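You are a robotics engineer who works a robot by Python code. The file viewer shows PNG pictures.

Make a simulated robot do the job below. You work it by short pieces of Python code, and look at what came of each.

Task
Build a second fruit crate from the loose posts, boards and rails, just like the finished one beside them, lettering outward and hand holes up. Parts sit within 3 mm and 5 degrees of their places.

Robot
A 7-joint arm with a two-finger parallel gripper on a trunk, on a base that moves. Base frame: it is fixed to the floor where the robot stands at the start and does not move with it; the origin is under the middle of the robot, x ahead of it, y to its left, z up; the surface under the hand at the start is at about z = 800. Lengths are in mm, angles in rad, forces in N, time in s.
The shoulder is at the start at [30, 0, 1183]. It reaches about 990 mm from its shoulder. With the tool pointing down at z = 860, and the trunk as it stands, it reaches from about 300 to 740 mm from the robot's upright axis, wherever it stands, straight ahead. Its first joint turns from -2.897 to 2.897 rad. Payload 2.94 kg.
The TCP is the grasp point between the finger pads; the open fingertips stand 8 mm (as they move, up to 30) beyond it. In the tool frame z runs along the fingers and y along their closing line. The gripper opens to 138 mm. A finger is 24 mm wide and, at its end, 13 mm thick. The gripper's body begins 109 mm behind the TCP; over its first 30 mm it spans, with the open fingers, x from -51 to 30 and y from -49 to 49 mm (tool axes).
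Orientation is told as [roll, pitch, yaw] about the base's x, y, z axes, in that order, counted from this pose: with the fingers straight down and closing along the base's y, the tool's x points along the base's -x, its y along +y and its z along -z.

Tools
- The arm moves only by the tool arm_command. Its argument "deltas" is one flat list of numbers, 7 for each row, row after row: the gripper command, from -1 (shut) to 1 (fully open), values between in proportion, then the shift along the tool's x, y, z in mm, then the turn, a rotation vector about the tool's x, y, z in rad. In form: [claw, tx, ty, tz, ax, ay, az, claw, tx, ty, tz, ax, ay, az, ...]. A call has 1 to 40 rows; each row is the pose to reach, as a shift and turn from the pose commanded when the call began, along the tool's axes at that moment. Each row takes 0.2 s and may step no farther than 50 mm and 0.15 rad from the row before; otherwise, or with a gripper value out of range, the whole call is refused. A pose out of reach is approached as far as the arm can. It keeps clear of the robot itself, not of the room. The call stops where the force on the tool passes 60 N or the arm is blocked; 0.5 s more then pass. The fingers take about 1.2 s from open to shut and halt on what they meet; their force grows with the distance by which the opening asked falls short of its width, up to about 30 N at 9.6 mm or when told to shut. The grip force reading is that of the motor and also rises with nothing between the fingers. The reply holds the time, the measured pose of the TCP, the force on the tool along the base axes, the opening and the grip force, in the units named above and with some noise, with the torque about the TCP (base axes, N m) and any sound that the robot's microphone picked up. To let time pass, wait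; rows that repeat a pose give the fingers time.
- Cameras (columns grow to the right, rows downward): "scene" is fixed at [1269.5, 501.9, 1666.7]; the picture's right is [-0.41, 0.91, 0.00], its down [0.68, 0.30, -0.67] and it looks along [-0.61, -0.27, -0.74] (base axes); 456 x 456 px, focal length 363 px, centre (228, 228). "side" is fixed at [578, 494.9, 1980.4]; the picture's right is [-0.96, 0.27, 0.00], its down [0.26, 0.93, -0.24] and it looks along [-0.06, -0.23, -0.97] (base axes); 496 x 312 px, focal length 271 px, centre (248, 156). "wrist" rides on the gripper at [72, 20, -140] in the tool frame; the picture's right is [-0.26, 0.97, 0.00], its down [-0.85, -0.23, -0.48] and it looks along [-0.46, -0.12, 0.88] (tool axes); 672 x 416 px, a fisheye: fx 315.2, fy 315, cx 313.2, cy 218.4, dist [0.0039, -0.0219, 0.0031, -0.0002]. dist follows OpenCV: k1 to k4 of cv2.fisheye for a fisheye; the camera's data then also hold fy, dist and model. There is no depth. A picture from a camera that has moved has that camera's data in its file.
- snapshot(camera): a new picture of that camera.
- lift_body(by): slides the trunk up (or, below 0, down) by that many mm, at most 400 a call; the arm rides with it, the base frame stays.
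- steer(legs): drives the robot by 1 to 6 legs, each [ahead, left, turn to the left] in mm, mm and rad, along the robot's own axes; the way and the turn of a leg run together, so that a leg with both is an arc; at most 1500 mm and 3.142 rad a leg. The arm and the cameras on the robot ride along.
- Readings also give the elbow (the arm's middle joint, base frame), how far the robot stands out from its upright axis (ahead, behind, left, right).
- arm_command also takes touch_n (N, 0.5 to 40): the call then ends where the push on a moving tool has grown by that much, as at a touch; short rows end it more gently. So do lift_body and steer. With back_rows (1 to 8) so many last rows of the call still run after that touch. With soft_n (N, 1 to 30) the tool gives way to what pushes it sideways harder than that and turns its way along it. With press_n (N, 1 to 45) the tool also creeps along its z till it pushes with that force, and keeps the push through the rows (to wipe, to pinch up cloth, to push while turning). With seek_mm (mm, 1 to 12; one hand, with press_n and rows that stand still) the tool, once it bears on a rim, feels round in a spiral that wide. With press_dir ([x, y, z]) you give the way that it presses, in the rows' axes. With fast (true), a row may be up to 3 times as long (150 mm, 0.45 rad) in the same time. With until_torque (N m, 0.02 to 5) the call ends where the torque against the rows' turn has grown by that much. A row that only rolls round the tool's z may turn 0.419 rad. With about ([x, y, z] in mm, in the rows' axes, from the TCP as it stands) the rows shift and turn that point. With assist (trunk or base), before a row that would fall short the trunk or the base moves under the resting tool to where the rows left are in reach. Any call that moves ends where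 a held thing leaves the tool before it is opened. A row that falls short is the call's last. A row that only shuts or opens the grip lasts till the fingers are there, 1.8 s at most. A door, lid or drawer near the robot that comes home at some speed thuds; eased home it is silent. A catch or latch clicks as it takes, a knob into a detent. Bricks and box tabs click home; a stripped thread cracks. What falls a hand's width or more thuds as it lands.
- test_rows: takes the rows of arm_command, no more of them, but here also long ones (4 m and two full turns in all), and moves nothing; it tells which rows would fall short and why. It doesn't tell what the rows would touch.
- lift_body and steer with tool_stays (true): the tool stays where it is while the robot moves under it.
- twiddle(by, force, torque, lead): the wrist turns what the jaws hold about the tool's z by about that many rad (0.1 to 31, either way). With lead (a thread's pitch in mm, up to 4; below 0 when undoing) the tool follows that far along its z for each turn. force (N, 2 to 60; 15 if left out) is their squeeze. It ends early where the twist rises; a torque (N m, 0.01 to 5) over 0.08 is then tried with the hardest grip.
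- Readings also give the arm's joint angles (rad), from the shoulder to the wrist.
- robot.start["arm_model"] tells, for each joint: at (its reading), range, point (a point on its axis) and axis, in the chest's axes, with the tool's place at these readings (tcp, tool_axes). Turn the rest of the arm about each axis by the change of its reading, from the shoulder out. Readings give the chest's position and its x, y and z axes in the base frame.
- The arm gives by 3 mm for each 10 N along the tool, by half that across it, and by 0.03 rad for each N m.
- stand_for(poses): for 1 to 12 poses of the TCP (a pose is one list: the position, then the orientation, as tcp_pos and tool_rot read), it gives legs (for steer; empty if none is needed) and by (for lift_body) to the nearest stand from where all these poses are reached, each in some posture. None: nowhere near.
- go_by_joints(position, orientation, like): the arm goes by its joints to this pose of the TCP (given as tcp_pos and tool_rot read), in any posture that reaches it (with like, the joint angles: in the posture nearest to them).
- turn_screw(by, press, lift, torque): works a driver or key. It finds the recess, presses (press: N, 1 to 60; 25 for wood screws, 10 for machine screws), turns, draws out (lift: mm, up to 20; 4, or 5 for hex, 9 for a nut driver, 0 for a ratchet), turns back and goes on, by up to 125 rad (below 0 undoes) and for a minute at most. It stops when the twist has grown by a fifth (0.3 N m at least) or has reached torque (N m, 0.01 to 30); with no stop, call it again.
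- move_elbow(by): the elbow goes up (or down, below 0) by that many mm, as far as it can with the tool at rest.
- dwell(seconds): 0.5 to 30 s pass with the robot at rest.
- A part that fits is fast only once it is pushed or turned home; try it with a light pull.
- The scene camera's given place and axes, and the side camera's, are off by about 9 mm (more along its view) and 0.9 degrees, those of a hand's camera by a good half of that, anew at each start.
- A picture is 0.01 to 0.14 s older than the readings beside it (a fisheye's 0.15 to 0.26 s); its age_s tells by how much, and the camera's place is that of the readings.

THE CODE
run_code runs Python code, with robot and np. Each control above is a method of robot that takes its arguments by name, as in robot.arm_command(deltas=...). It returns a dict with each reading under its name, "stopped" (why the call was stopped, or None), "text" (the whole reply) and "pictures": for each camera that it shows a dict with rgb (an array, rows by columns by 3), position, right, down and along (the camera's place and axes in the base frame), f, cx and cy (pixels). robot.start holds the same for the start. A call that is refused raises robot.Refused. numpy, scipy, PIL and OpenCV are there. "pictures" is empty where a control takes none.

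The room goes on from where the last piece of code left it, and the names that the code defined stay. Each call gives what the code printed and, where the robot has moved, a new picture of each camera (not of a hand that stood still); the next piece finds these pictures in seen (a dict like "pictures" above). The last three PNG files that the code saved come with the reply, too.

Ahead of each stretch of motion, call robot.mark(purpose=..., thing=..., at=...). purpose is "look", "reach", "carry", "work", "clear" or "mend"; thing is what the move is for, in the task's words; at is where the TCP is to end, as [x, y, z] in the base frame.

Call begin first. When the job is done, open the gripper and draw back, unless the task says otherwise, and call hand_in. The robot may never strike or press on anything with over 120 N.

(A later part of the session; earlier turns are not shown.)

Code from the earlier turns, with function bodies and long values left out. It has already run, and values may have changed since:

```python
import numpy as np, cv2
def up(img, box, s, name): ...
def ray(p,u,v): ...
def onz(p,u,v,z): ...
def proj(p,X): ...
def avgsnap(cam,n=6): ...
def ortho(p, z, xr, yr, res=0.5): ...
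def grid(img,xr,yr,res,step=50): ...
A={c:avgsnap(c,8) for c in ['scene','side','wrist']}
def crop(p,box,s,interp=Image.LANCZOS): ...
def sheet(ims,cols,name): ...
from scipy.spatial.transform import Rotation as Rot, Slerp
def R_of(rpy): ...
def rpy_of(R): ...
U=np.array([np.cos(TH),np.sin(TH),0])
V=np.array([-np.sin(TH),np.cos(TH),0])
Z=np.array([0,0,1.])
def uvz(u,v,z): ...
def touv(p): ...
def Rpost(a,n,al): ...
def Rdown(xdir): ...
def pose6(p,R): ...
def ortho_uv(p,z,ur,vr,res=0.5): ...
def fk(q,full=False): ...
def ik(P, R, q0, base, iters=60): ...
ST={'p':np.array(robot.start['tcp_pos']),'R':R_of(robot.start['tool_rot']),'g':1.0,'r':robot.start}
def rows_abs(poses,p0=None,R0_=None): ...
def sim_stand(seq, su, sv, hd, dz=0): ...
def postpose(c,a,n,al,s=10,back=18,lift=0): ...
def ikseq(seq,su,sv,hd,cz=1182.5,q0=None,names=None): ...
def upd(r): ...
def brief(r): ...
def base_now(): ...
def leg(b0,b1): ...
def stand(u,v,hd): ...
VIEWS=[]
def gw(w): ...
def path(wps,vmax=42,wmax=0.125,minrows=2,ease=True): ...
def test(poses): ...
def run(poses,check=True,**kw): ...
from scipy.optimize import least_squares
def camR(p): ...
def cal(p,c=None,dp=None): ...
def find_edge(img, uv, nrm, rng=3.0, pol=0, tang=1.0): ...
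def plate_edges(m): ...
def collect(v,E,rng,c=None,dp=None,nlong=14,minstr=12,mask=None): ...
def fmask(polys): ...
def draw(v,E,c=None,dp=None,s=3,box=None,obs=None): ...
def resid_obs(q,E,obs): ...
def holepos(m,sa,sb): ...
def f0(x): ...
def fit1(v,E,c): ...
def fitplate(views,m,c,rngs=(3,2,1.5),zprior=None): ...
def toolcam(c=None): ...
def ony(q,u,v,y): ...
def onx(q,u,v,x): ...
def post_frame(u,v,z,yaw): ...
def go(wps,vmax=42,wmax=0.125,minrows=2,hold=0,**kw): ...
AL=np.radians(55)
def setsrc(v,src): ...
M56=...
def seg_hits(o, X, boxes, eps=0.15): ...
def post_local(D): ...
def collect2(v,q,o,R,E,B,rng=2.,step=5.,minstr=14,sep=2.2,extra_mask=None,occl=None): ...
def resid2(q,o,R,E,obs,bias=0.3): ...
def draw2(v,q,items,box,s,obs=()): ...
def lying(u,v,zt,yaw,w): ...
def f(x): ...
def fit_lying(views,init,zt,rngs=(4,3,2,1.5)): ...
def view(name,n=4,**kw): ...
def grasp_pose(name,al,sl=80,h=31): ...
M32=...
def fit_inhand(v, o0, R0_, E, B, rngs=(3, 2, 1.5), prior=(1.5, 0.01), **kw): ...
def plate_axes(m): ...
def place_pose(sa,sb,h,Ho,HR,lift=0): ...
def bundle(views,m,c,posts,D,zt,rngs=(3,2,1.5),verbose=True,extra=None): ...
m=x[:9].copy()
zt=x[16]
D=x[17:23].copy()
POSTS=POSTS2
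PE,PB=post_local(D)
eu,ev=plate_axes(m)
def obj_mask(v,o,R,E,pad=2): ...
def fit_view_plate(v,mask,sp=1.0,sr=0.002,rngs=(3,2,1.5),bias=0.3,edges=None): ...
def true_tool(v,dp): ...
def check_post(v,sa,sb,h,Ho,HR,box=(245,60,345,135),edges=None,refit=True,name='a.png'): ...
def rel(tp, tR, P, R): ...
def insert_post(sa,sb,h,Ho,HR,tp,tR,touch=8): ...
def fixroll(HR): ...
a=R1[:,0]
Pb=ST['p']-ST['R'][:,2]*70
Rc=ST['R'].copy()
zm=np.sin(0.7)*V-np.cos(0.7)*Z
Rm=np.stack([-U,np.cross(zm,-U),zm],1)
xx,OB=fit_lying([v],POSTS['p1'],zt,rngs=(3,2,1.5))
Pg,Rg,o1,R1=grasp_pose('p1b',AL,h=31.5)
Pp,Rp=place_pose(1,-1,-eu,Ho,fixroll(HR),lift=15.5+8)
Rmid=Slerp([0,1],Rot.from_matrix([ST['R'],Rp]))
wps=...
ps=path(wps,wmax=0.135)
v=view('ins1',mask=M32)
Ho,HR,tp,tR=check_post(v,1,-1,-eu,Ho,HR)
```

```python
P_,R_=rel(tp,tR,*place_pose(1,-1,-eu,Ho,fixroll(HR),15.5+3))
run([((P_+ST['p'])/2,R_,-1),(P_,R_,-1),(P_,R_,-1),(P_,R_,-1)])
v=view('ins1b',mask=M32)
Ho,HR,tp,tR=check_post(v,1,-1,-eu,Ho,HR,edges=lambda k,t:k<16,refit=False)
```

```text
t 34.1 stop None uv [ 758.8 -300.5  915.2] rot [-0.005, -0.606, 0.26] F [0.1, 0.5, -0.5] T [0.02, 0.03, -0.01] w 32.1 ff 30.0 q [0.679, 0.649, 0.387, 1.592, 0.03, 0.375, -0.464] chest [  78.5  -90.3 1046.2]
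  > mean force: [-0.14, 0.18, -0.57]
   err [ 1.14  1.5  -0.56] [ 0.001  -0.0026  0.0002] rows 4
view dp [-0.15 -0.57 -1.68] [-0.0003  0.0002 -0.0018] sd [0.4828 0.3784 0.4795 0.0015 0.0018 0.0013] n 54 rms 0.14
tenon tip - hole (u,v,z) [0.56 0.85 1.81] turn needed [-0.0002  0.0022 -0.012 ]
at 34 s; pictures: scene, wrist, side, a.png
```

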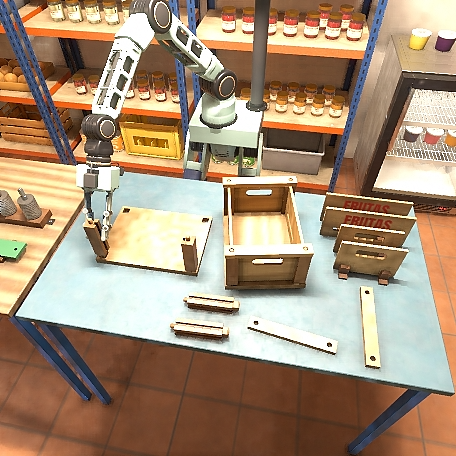

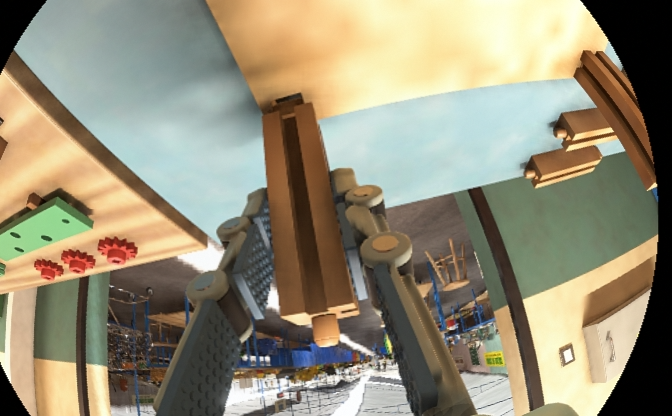

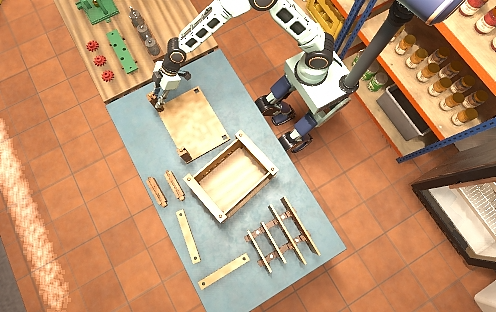

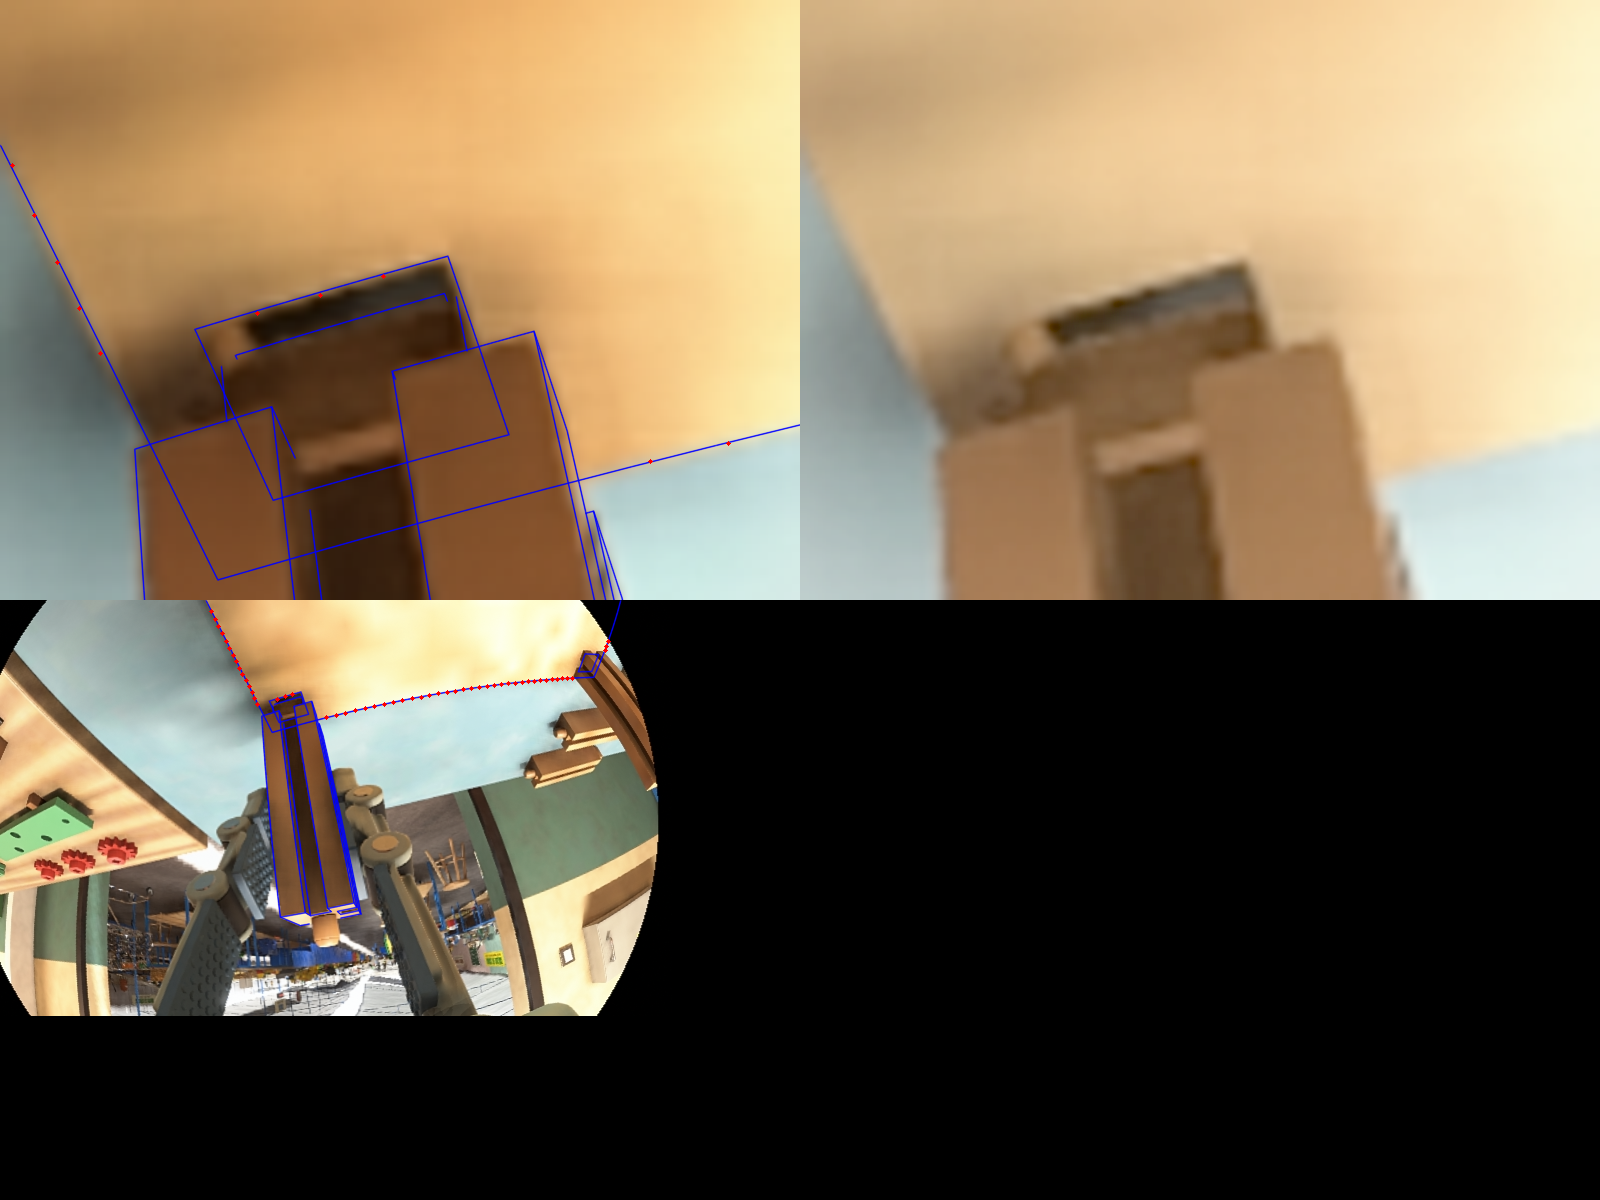

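```python
r=insert_post(1,-1,-eu,Ho,HR,tp,tR)
v=view('seat1',mask=M32)
_=check_post(v,1,-1,-eu,Ho,HR,edges=lambda k,t:k<4,refit=False)
```

```text
t 35.6 stop None uv [ 758.7 -300.5  897.4] rot [-0.008, -0.605, 0.26] F [1.2, 0.7, 3.1] T [0.07, -0.19, 0.04] w 32.1 ff 29.5 q [0.675, 0.675, 0.382, 1.602, 0.024, 0.34, -0.469] chest [  78.3  -90.1 1046.2]
   err [0.25 0.84 2.47] [-0.0019 -0.0017 -0.001 ] rows 6
went down 17.8 of 17.3
view dp [-0.36 -1.33  0.21] [-0.0001  0.0002  0.    ] sd [0.5933 0.3143 0.5171 0.0013 0.0018 0.0013] n 49 rms 0.18
tenon tip - hole (u,v,z) [  0.21   0.14 -14.12] turn needed [ 0.0021  0.0013 -0.0121]
at 36 s; pictures: scene, wrist, side, a.png
```

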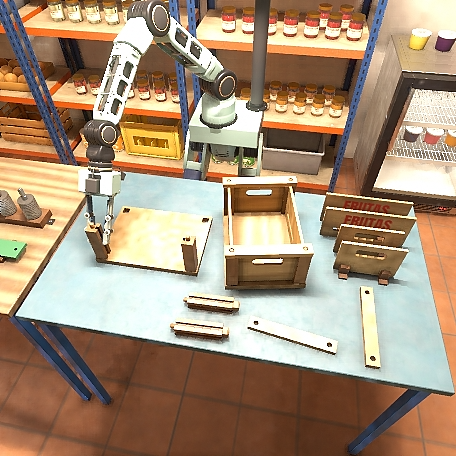

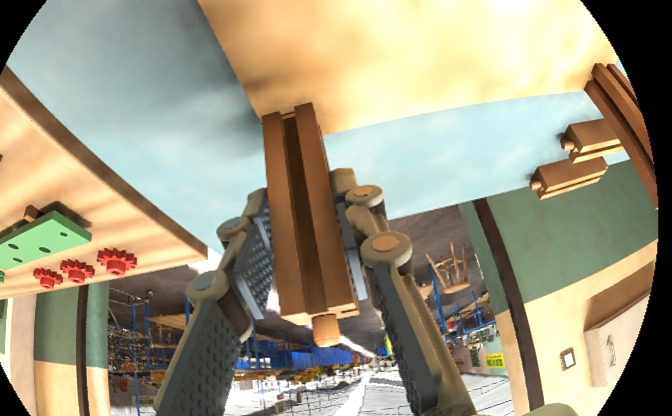

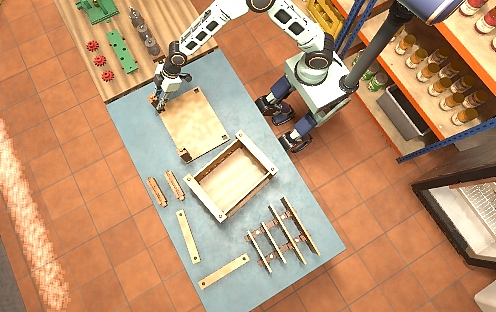

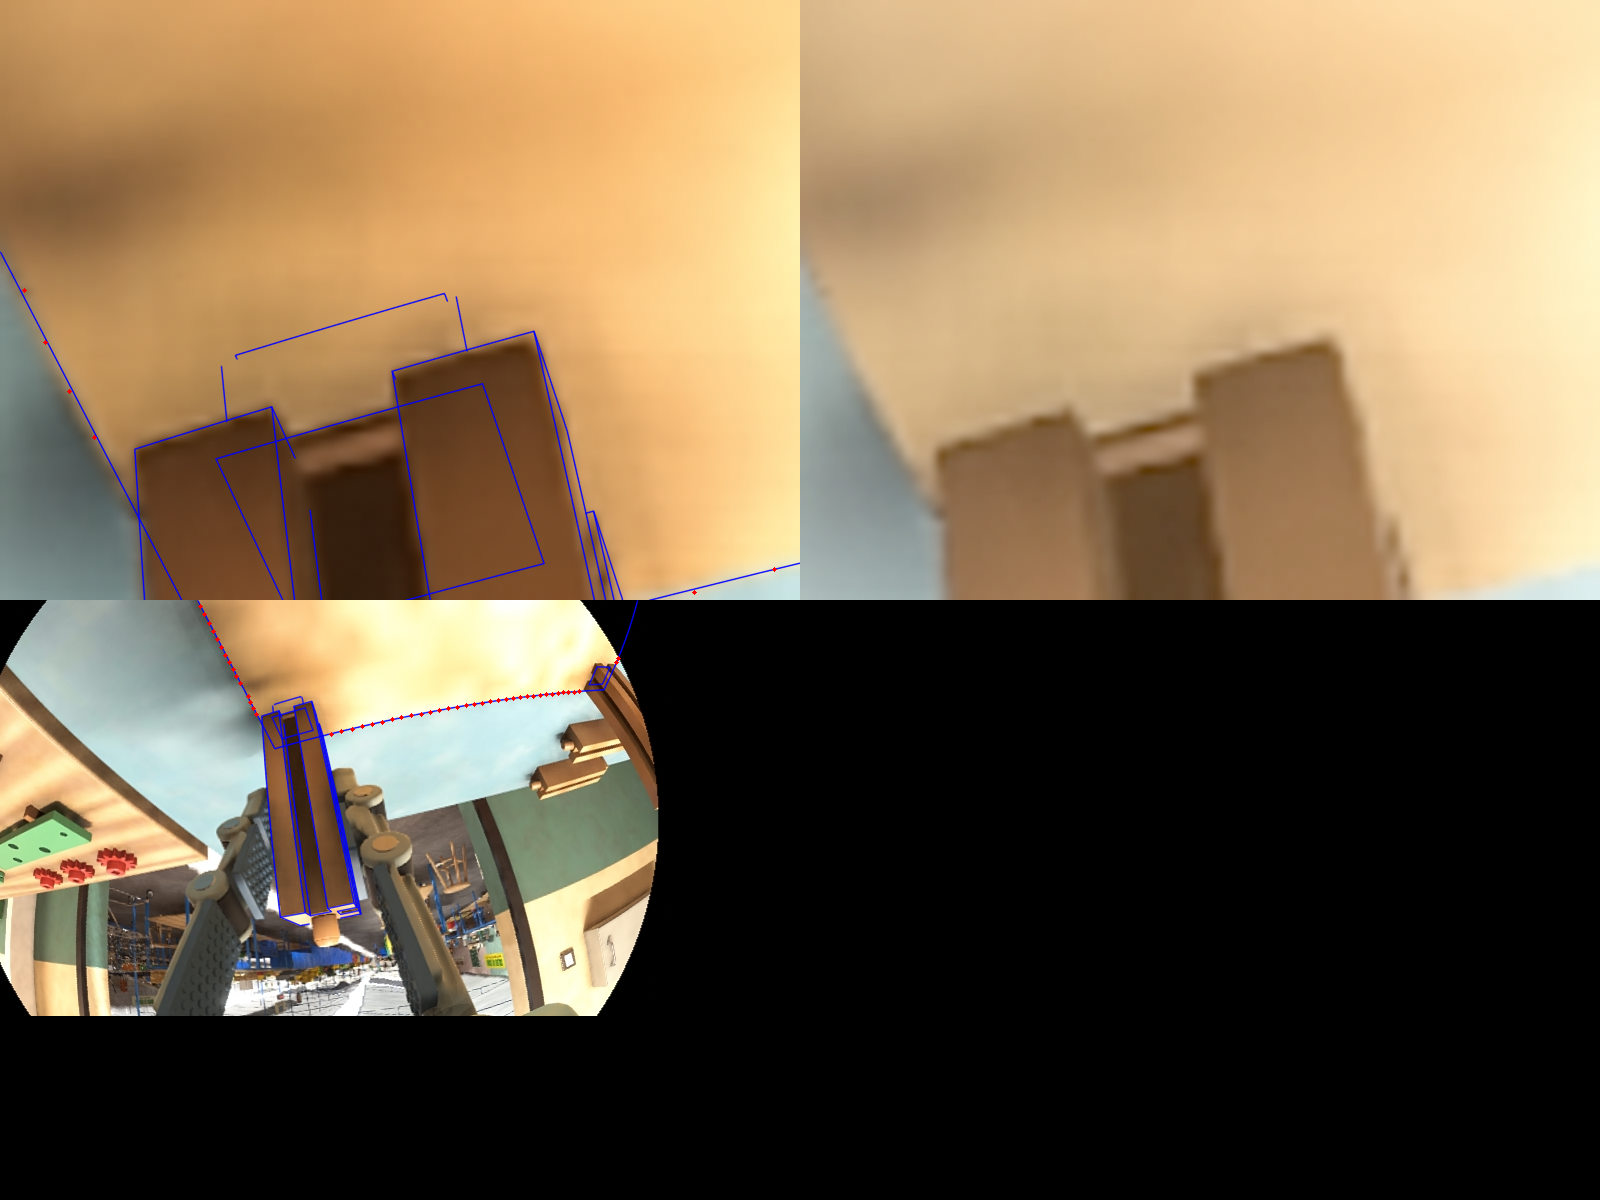

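```python
Pb=ST['p']-ST['R'][:,2]*70; Rc=ST['R'].copy()
robot.mark(purpose='clear',thing='far right post',at=[float(t) for t in Pb])
ps=[(ST['p'],Rc,gw(56))]; ST['g']=gw(56)
ps+=path([(Pb,Rc,gw(56))],vmax=35,ease=False)
run(ps)
BE=np.radians(18)
def Rboard(e,be): return Rpost(-e,Z,be)   # tool x toward e, fingers lean toward e
Rb=Rboard(V,BE); Ppre=uvz(505,435,1010)
robot.mark(purpose='reach',thing='nearest long board',at=[float(t) for t in uvz(505,455,910)])
r=upd(robot.lift_body(by=150)); brief(r)
v=view('up1',mask=M56)
Rmid=Slerp([0,1],Rot.from_matrix([ST['R'],Rb]))
ps=path([(uvz(600,60,1085),Rmid(0.55).as_matrix(),gw(40)),(Ppre,Rb,gw(34))],vmax=46,wmax=0.135)
run(ps+[ps[-1]]*2)
v=view('preB1')
```

```text
t 37.3 stop None uv [ 719.8 -300.3  952.3] rot [-0.008, -0.601, 0.259] F [0.1, 0.2, -0.3] T [-0.01, 0.04, 0.0] w 56.4 ff 0.0 q [0.77, 0.515, 0.445, 1.702, 0.068, 0.414, -0.501] chest [  78.7  -90.3 1046.1]
   err [ 0.91  0.28 -2.67] [-0.001   0.0039 -0.001 ] rows 4
t 39.7 stop None uv [ 719.3 -299.9 1102.4] rot [-0.008, -0.601, 0.259] F [1.2, 0.1, -0.4] T [0.01, -0.01, 0.01] w 56.4 ff 0.0 q [0.782, 0.517, 0.461, 1.702, 0.049, 0.415, -0.485] chest [  78.3  -90.9 1193.6]
t 44.1 stop None uv [ 507.   435.  1011.9] rot [-0.003, 0.316, -1.327] F [0.6, 0.7, 1.0] T [0.02, 0.03, 0.01] w 33.6 ff 0.1 q [-0.759, 0.791, 0.119, 1.339, 0.182, 0.789, 2.293] chest [  79.1  -90.6 1195.5]
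  > mean force: [-0.39, 0.32, -0.02]
   err [ 1.99 -0.03  1.9 ] [0.0011 0.0032 0.0004] rows 21
at 44 s; pictures: scene, wrist, side
```

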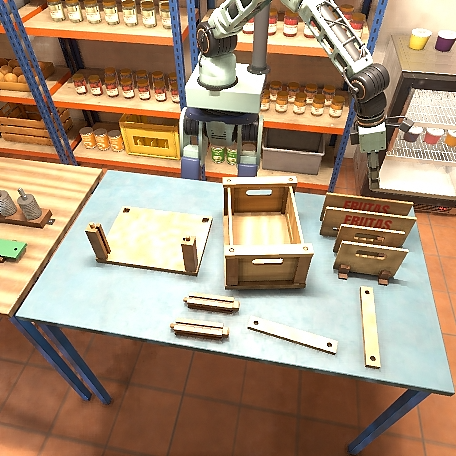

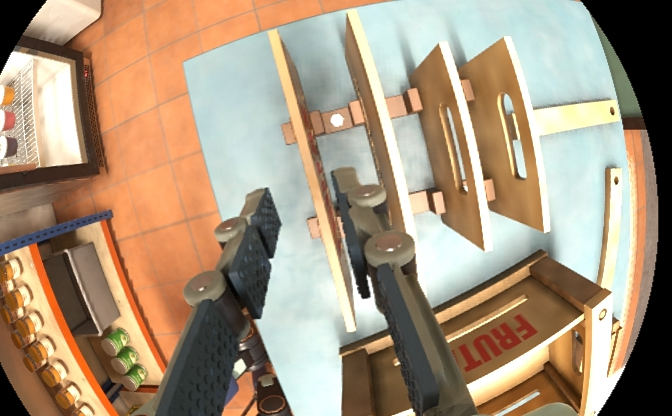

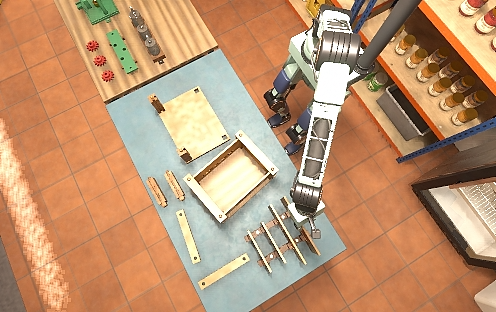

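```python
v=VIEWS[-1]; v['mask']=M32
crop(v,(255,0,565,345),4).save('a.png')
crop(A['scene'],(310,180,430,290),10).save('b.png')
crop(A['side'],(235,190,330,285),12).save('c.png')
```

```text
at 44 s; pictures: a.png, b.png, c.png
```

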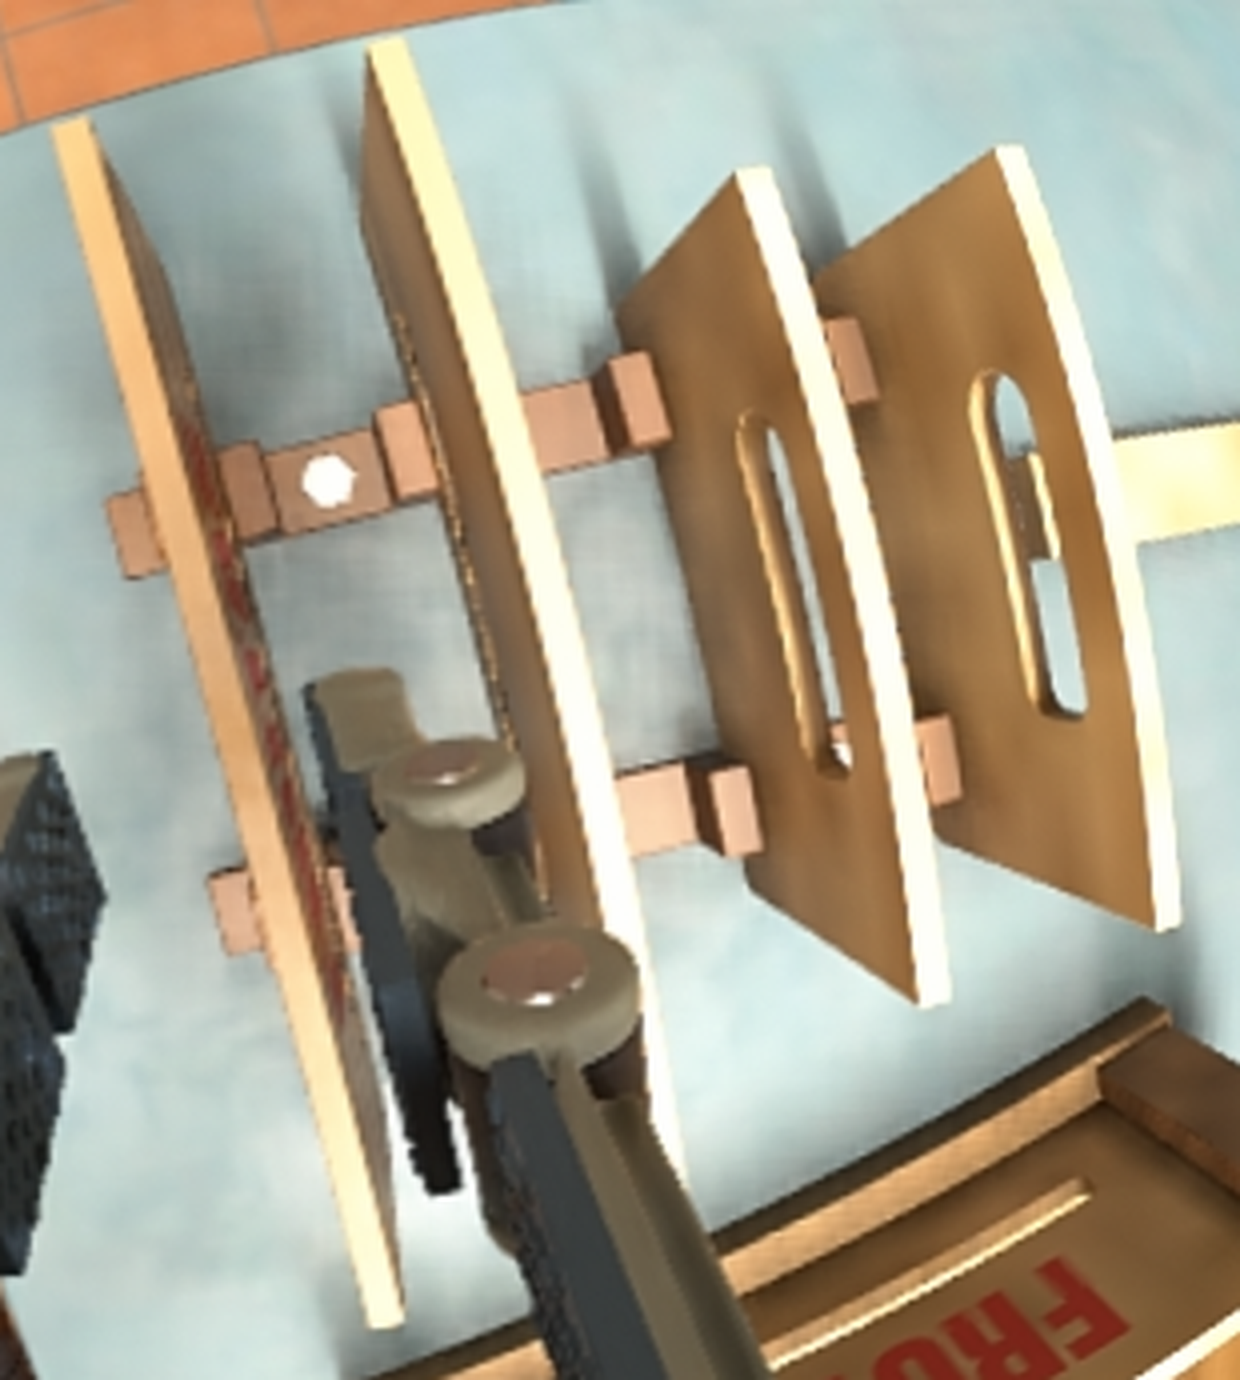

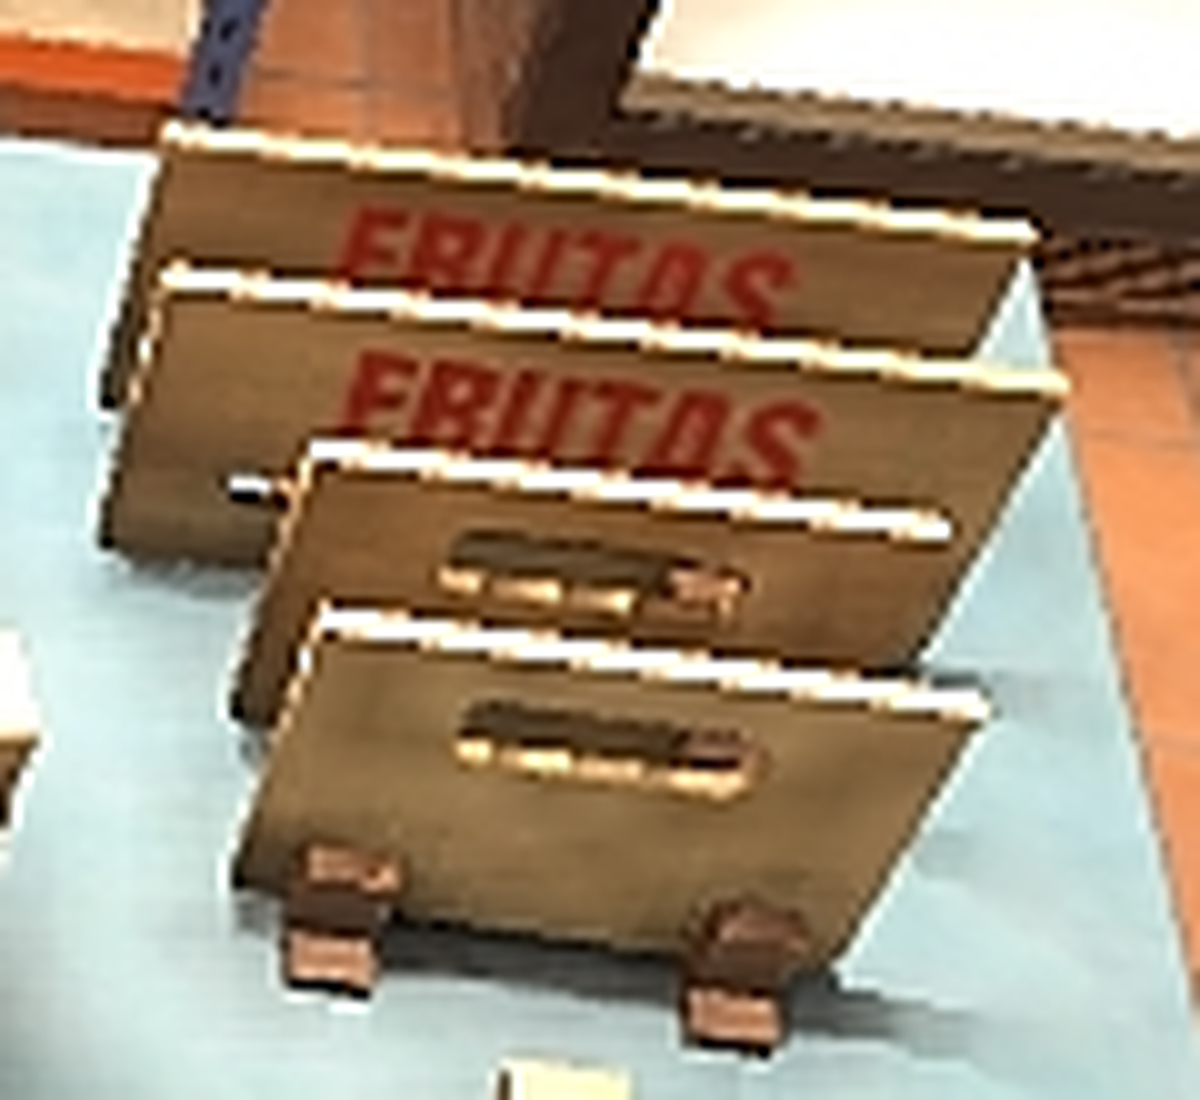

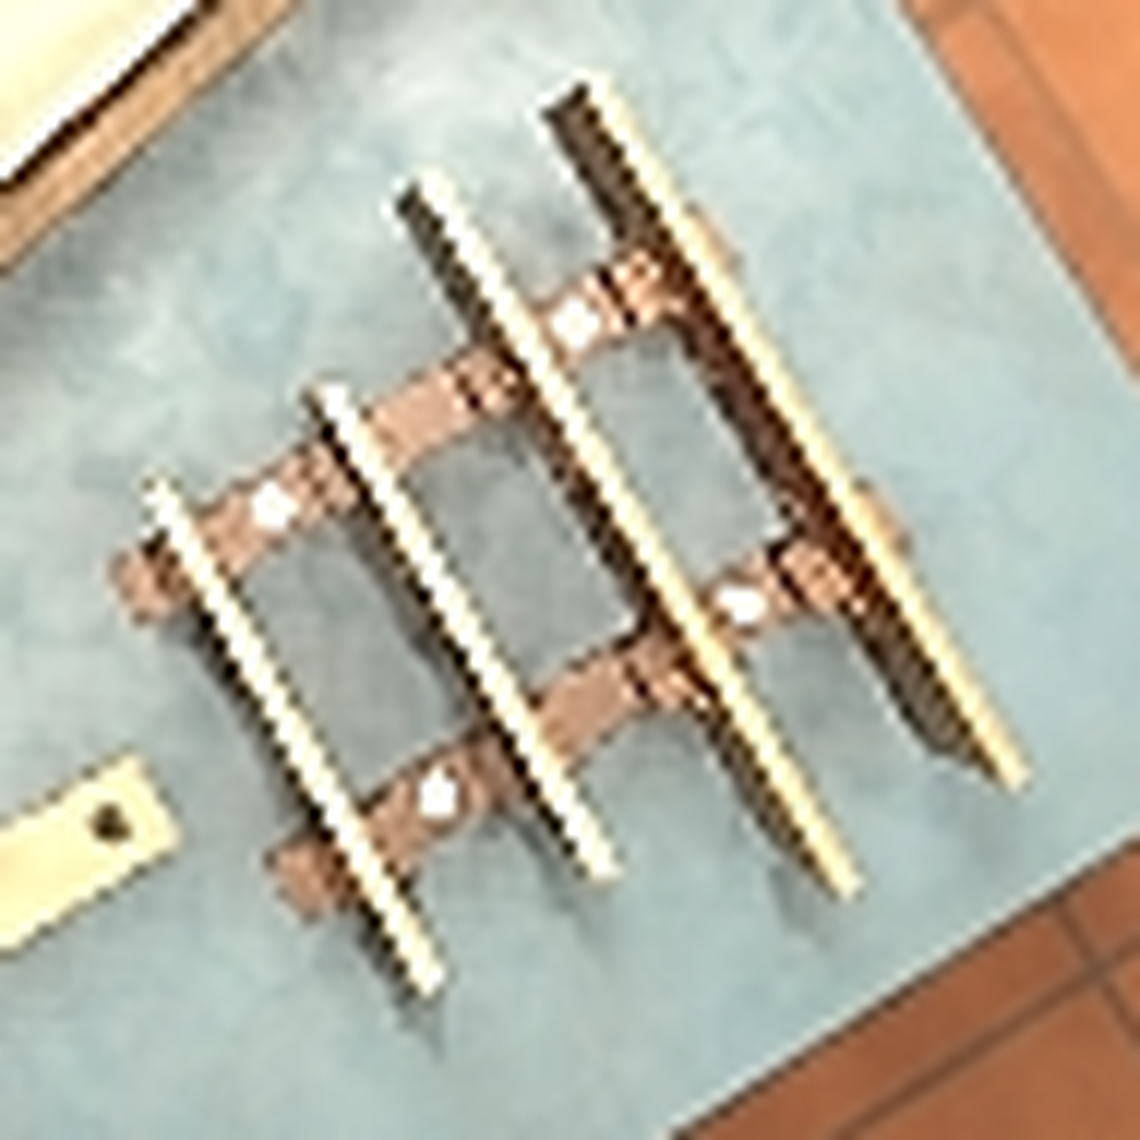

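```python
def px(c,org,s): return np.array(org)+np.array(c)/s-0.5
# first: fixed cameras on the plate
FC={}
for cam,init in (('scene',None),('side',None)):
    p=A[cam]; 
    hp={'scene':{(-1,-1):(379,181),(-1,1):(617,210),(1,-1):(311,314),(1,1):(576,350)},'side':{(-1,-1):(533,252),(-1,1):(672,486),(1,-1):(355,346),(1,1):(488,587)}}[cam]
    FC[cam]={k:(px(c,(0,150),3) if cam=='scene' else px(c,(90,40),5)) for k,c in hp.items()}
W=lambda c:px(c,(255,0),4); S_=lambda c:px(c,(310,180),10); T_=lambda c:px(c,(235,190),12)
# (board, end, top?, face) 
obsB=[('w',0,1,1,0,W((70,121))),('w',0,-1,1,0,W((386,1326))),('w',1,1,1,0,W((387,41))),('w',2,1,1,0,W((753,169))),('w',2,-1,1,0,W((936,1003))),('w',2,1,0,-1,W((617,305))),('w',2,-1,0,-1,W((747,885))),('w',3,1,1,0,W((1010,147))),('w',3,-1,1,0,W((1168,928))),
('s',0,-1,1,0,S_((165,130))),('s',0,1,1,0,S_((1038,235))),('s',1,-1,1,0,S_((165,276))),('s',1,1,1,0,S_((1068,384))),('s',2,-1,1,0,S_((308,452))),('s',2,1,1,0,S_((952,528))),('s',3,-1,1,0,S_((317,618))),('s',3,1,1,0,S_((990,708))),
('s',0,-1,0,1,S_((100,408))),('s',1,-1,0,1,S_((98,548))),('s',2,-1,0,1,S_((230,718))),('s',3,-1,0,1,S_((230,888))),('s',3,1,0,1,S_((835,985))),
('t',0,-1,1,0,T_((590,75))),('t',0,1,1,0,T_((1020,785))),('t',1,-1,1,0,T_((425,172))),('t',1,1,1,0,T_((850,892))),('t',2,-1,1,0,T_((327,382))),('t',2,1,1,0,T_((607,878))),('t',3,-1,1,0,T_((153,482))),('t',3,1,1,0,T_((435,992)))]
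def board_frame(u,v,ztop,yaw,lean):
    # local axes: (e along, t thick, up); origin top centre
    e=np.cos(yaw)*V-np.sin(yaw)*U; t=np.cross(Z,e); R=np.stack([e,t,Z],1)@Rot.from_rotvec([lean,0,0]).as_matrix()
    return uvz(u,v,ztop),R
vB=VIEWS[-1]
def f(x):
    cams={'w':cal(vB),'s':cal(A['scene'],x[0:6]),'t':cal(A['side'],x[6:12])}; Ll,H,ztop=x[12:15]; b=x[15:].reshape(4,4); r=[]
    for c,i,e,top,face,uv in obsB:
        o,R=board_frame(b[i,0],b[i,1],ztop,b[i,2],b[i,3]); L=Ll if i<2 else Ll-80
        r.append((proj(cams[c],o+R@np.array([e*L/2,-face*4,0 if top else -H]))-uv)/(0.35 if top else 0.8))
    for c,k in (('s','scene'),('t','side')):
        for (sa,sb),uv in FC[k].items(): r.append((proj(cams[c],holepos(m,sa,sb))-uv)/0.35)
    return np.r_[np.concatenate(r),x[[0,1,2,6,7,8]]/9,x[[3,4,5,9,10,11]]/0.015,b[:,3]/0.03]
s=least_squares(f,np.r_[np.zeros(12),248,118,930,505,447,0,0,566,447,0,0,629,447,0,0,691,447,0,0],loss='soft_l1',x_scale='jac'); xb=s.x
sd=np.sqrt(np.diag(np.linalg.inv(s.jac.T@s.jac)))
print(xb[:12].round(4)); print(xb[12:15].round(2),sd[12:15].round(2)); print(xb[15:].reshape(4,4).round(3)); print(s.fun.round(1))
CS,CT=xb[:6].copy(),xb[6:12].copy()
```

```text
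[ 3.7248  5.0957  1.0126 -0.0024 -0.0102 -0.0049 -4.2367  3.8519  4.4961 -0.0002  0.0069  0.005 ]
[248.65 115.59 924.53] [0.62 2.24 0.74]
[[508.488 446.732   0.003  -0.006]
 [571.047 446.746   0.005   0.002]
 [633.215 447.345   0.005  -0.005]
 [695.43  447.57    0.001  -0.007]]
[ 0.2 -0.4  0.1 -0.   0.  -0.1  0.  -0.4 -0.3  0.3 -0.7  1.8  1.2  2.4 -0.1  0.1 -0.5  0.   0.3  0.1 -0.8 -1.  -0.  -0.1  0.3  0.1  1.6 -0.6  0.2  0.6  0.8  0.5 -0.9
  0.2 -0.6 -0.2 -0.7  0.1 -0.5  0.7 -0.2  0.4  0.6 -0.8  0.5 -0.2  0.3 -0.8 -0.   0.1  0.1 -0.5 -1.1  0.8  0.1  0.4 -0.2  1.4 -0.8 -0.3 -0.2  0.3 -0.8  0.2  1.  -0.3
 -0.5 -0.2  0.   0.2  0.5 -0.8 -0.2  0.1  0.7  0.1  0.4  0.6  0.1 -0.5  0.4  0.5 -0.2 -0.7 -0.3 -0.   0.5  0.3 -0.2  0.1 -0.2 -0.2]
at 44 s; pictures: none, as the robot has not moved
```

```python
def box_edges(lo,hi):
    c=[[lo[0],hi[0]],[lo[1],hi[1]],[lo[2],hi[2]]]; E=[]
    for ax in range(3):
        o=[i for i in range(3) if i!=ax]
        for i in (0,1):
            for j in (0,1):
                p0=np.zeros(3);p1=np.zeros(3); p0[ax]=c[ax][0];p1[ax]=c[ax][1]; p0[o[0]]=p1[o[0]]=c[o[0]][i]; p0[o[1]]=p1[o[1]]=c[o[1]][j]; E.append((p0,p1))
    return np.array(E)
def board_local(L,H,T):
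    lo,hi=(-L/2,-T/2,-H),(L/2,T/2,0); return box_edges(lo,hi),[(lo,hi)]
def occl_fn(items):
    def f(c,X):
        h=np.zeros(len(X),bool)
        for o,R,B in items: h|=seg_hits(R.T@(c-o),(X-o)@R,B,eps=-0.8)
        return h
    return f
x=np.r_[xb[12:15],8.0,xb[15:]]; x0=x.copy(); q=cal(vB)
for rng in (2,1.5,1.5):
    b=x[4:].reshape(4,4); its=[(*board_frame(b[i,0],b[i,1],x[2],b[i,2],b[i,3]),*board_local(x[0]-(80 if i>1 else 0),x[1],x[3])) for i in range(4)]
    OB=[collect2(vB,q,*its[i],rng,step=6,sep=2.5,occl=occl_fn([(o,R,B) for j,(o,R,E,B) in enumerate(its) if j!=i])) for i in range(4)]
    def f(x):
        b=x[4:].reshape(4,4); r=[resid2(q,*board_frame(b[i,0],b[i,1],x[2],b[i,2],b[i,3]),board_local(x[0]-(80 if i>1 else 0),x[1],x[3])[0],OB[i],0.25)/0.25 for i in range(4)]
        return np.r_[np.concatenate(r),(x[2]-x0[2])/0.7,(x[0]-x0[0])/0.6,(b[:,1]-x0[5::4])/1,b[:,3]/0.02]
    s=least_squares(f,x,loss='soft_l1',x_scale='jac'); x=s.x
sd=np.sqrt(np.diag(np.linalg.inv(s.jac.T@s.jac)))
print(x[:4].round(2),sd[:4].round(2)); print(x[4:].reshape(4,4).round(3)); BD=x[:4].copy(); BOARDS=x[4:].reshape(4,4).copy()
draw2(vB,q,its,(255,0,565,345),4,sum(OB,[])).save('a.png')
```

```text
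[248.71 120.4  925.14   7.12] [0.44 0.91 0.55 0.03]
[[508.535 446.939   0.006  -0.001]
 [570.637 447.804   0.005   0.001]
 [632.764 447.449   0.006  -0.003]
 [695.033 447.886   0.005  -0.002]]
at 44 s; pictures: a.png
```

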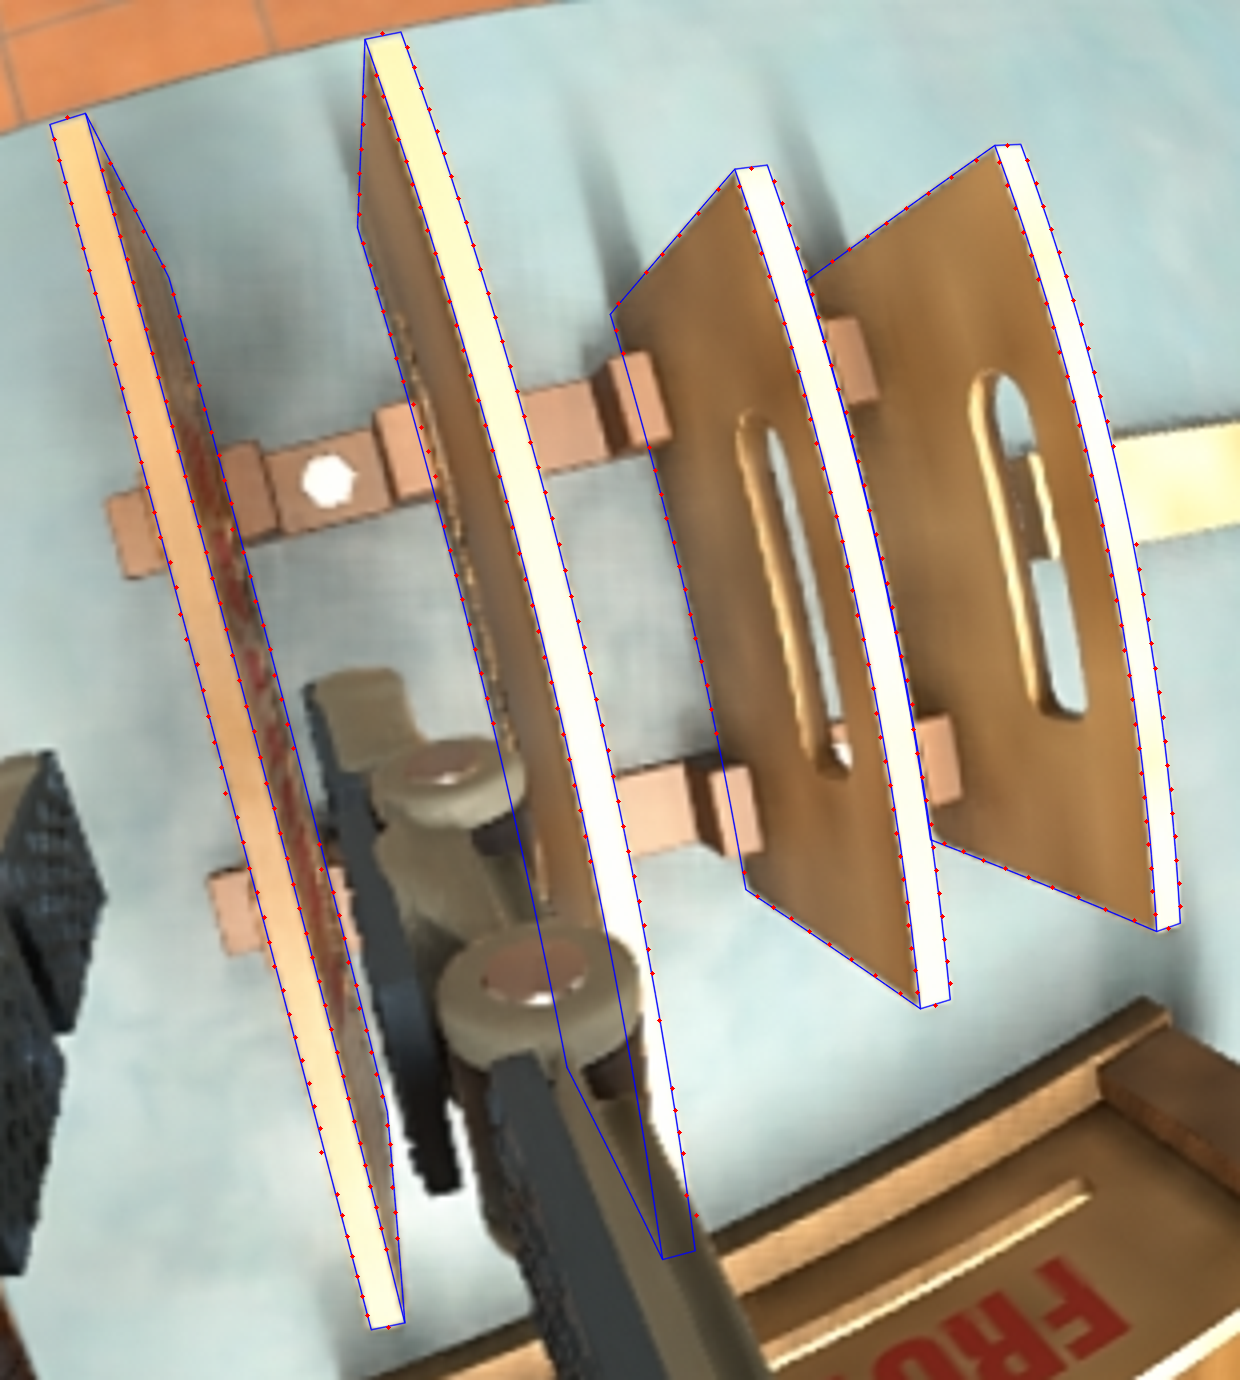

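```python
def board_grasp(i,sgn,be,off=10,depth=20):
    o,R=board_frame(BOARDS[i,0],BOARDS[i,1],BD[2],BOARDS[i,2],0)
    if sgn<0: R=R@np.diag([-1.,-1,1])
    return o+R[:,0]*off-Z*depth,Rboard(R[:,0],be),o,R
Pg,Rg,oB,RB=board_grasp(0,1,BE)
ps=path([(Pg+Z*55-V*4,Rg,gw(34)),(Pg,Rg,gw(30))],vmax=28)
ps+=[(Pg,Rg,gw(30)),(Pg,Rg,-1),(Pg,Rg,-1)]
run(ps)
v=view('gripB1')
crop(v,(200,0,460,416),3).save('a.png')
```

```text
t 46.6 stop None uv [506.8 458.6 904.5] rot [0.001, 0.312, -1.321] F [0.1, 0.8, 0.4] T [-0.03, 0.01, 0.0] w 7.7 ff 30.0 q [-0.796, 1.004, 0.108, 1.262, 0.19, 0.651, 2.272] chest [  79.1  -90.6 1195.5]
  > mean force: [-0.2, -0.15, -0.25]
   err [-1.67  1.68 -0.64] [-0.0019 -0.0015 -0.0006] rows 9
at 47 s; pictures: scene, wrist, side, a.png
```

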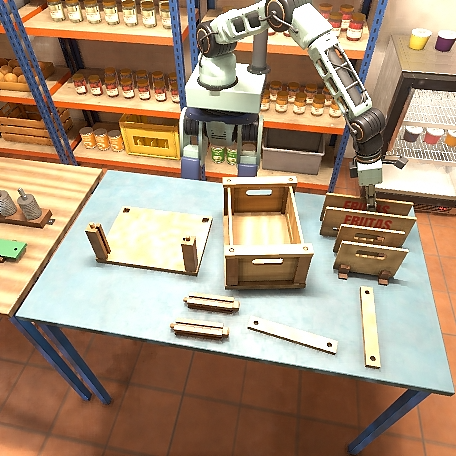

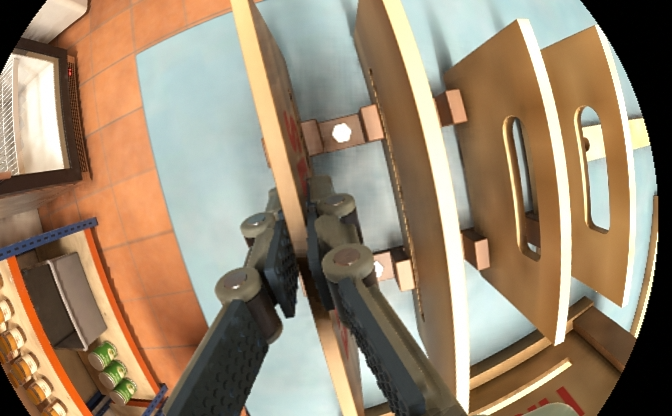

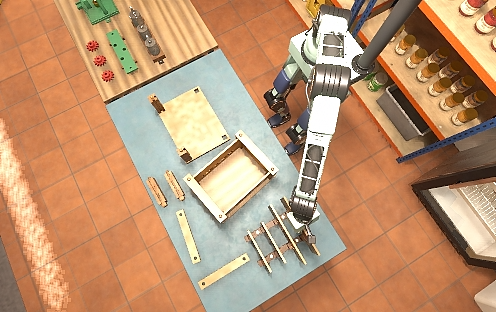

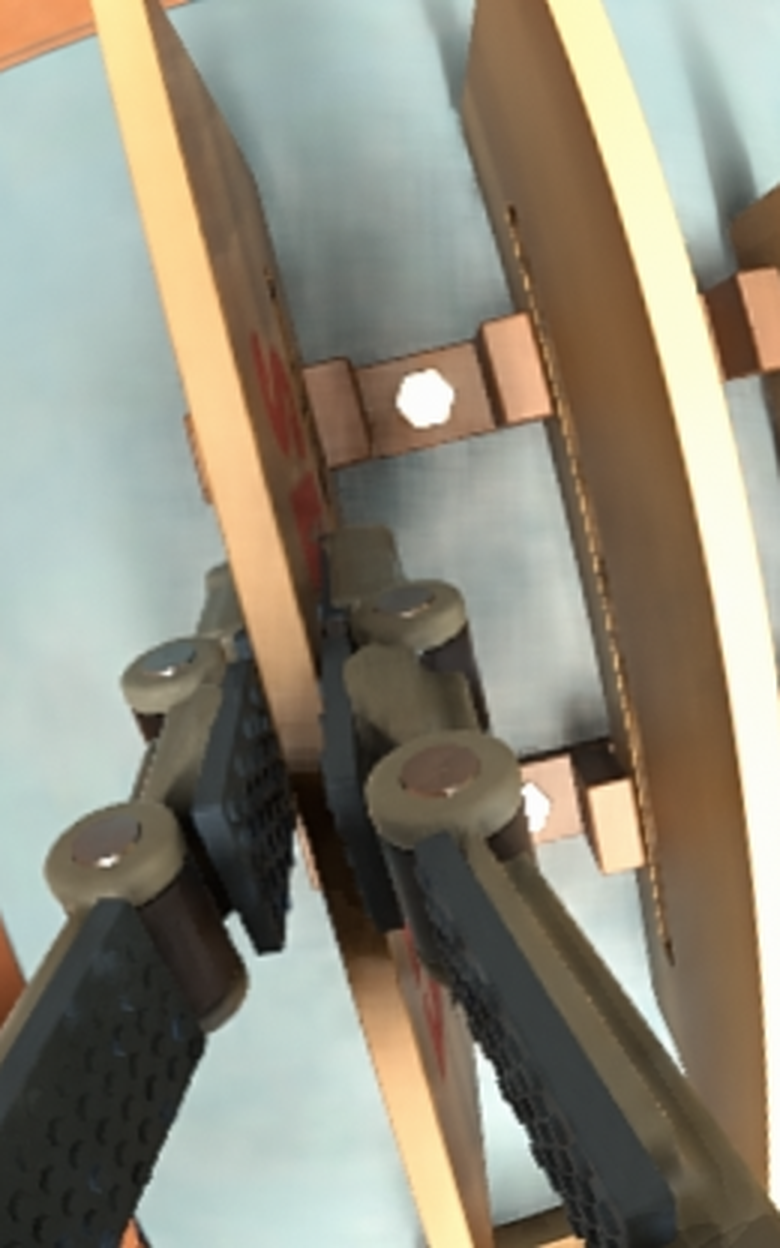

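```python
M8=fmask([[(272,186),(284,210),(300,255),(298,320),(280,345),(240,416),(160,416),(212,280),(238,218),(262,186)],[(304,173),(334,173),(358,200),(376,255),(385,300),(470,416),(385,416),(330,315),(304,270)]])
vG=VIEWS[-1]; vG['mask']=M8
def fit_rack(views,which,BD,BOARDS,rngs=(3,2,1.5),sp=0.8):
    x=np.r_[BD,BOARDS.ravel(),np.zeros(6*len(views))]; x0=x.copy()
    for rng in rngs:
        b=x[4:20].reshape(4,4); its=[(*board_frame(b[i,0],b[i,1],x[2],b[i,2],b[i,3]),*board_local(x[0]-(80 if i>1 else 0),x[1],x[3])) for i in range(4)]
        OB={}
        for k,vv in enumerate(views):
            q=cal(vv,None,x[20+6*k:26+6*k])
            for i in which[k]: OB[k,i]=collect2(vv,q,*its[i],rng,step=6,sep=2.5,occl=occl_fn([(o,R,B) for j,(o,R,E,B) in enumerate(its) if j!=i and j in which[k]+[0]*(k<2 and len(views)==2)]))
        def f(x):
            b=x[4:20].reshape(4,4); r=[]
            for (k,i),ob in OB.items():
                q=cal(views[k],None,x[20+6*k:26+6*k])
                r.append(resid2(q,*board_frame(b[i,0],b[i,1],x[2],b[i,2],b[i,3]),board_local(x[0]-(80 if i>1 else 0),x[1],x[3])[0],ob,0.25)/0.25)
            d=x[20:].reshape(-1,6)
            return np.r_[np.concatenate(r),(x[2]-x0[2])/0.8,(x[0]-x0[0])/0.6,(x[[1,3]]-x0[[1,3]])/2,(b[:,:2]-x0[4:20].reshape(4,4)[:,:2]).ravel()/3,b[:,2:].ravel()/0.02,(d[:,:3]/sp).ravel(),(d[:,3:]/0.0015).ravel()]
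        s=least_squares(f,x,loss='soft_l1',x_scale='jac'); x=s.x
    sd=np.sqrt(np.diag(np.linalg.inv(s.jac.T@s.jac)))
    print(x[:4].round(2),sd[:4].round(2)); print(x[4:20].reshape(4,4).round(3)); print(x[20:].reshape(-1,6).round(4))
    return x[:4],x[4:20].reshape(4,4),x[20:].reshape(-1,6)
BD,BOARDS,dps=fit_rack([vB,vG],[[0,1,2,3],[1,2,3]],BD,BOARDS)
tp,tR=true_tool(vG,dps[1])
oB,RB=board_frame(*BOARDS[0,:2],BD[2],BOARDS[0,2],0)
BE_,BB_=board_local(BD[0],BD[1],BD[3])
def fit_inhand2(v,o0,R0_,E,B,rngs=(4,3,2,1.5),pt=(0.5,1.5,0.5),pr=(0.01,0.002,0.01),**kw):
    q=cal(v); x=np.zeros(6)
    def pose(x): return v['tp']+v['tR']@(o0+R0_@x[:3]),v['tR']@R0_@Rot.from_rotvec(x[3:]).as_matrix()
    for rng in rngs:
        ob=collect2(v,q,*pose(x),E,B,rng,**kw)
        s=least_squares(lambda x:np.r_[resid2(q,*pose(x),E,ob,0.2)/0.4,x[:3]/pt,x[3:]/pr],x,loss='soft_l1',x_scale='jac'); x=s.x
    sd=np.sqrt(np.diag(np.linalg.inv(s.jac.T@s.jac)))
    print('inhand d',x.round(4),'sd',sd.round(4),'n',len(ob),'rms',(np.sqrt(np.mean(s.fun[:len(ob)]**2))*.4).round(2))
    return o0+R0_@x[:3],R0_@Rot.from_rotvec(x[3:]).as_matrix(),ob
Ho,HR,ob=fit_inhand2(vG,tR.T@(oB-tp),tR.T@RB,BE_,BB_,rngs=(6,4,2,1.5)); print(Ho.round(2),HR.round(4))
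draw2(vG,cal(vG),[(vG['tp']+vG['tR']@Ho,vG['tR']@HR,BE_,BB_)],(200,0,460,416),3,ob).save('a.png')
```

```text
[248.18 120.13 925.31   7.23] [0.49 0.5  0.58 0.03]
[[507.946 446.963   0.004  -0.001]
 [569.91  447.34    0.004   0.   ]
 [631.887 447.302   0.005  -0.002]
 [693.962 447.666   0.006  -0.002]]
[[-0.5375  0.1503 -0.3876 -0.0012  0.0002 -0.0012]
 [ 1.1078 -0.0384  0.1836  0.0001  0.0008  0.0011]]
inhand d [ 0.238  -1.0142 -0.4308  0.0091  0.0022 -0.0004] sd [0.444  0.0755 0.4141 0.0009 0.0026 0.0005] n 166 rms 0.4
[ -4.39   1.1  -22.63] [[ 0.951   0.005   0.3093]
 [ 0.0023 -1.      0.0093]
 [ 0.3093 -0.0082 -0.9509]]
at 47 s; pictures: a.png
```

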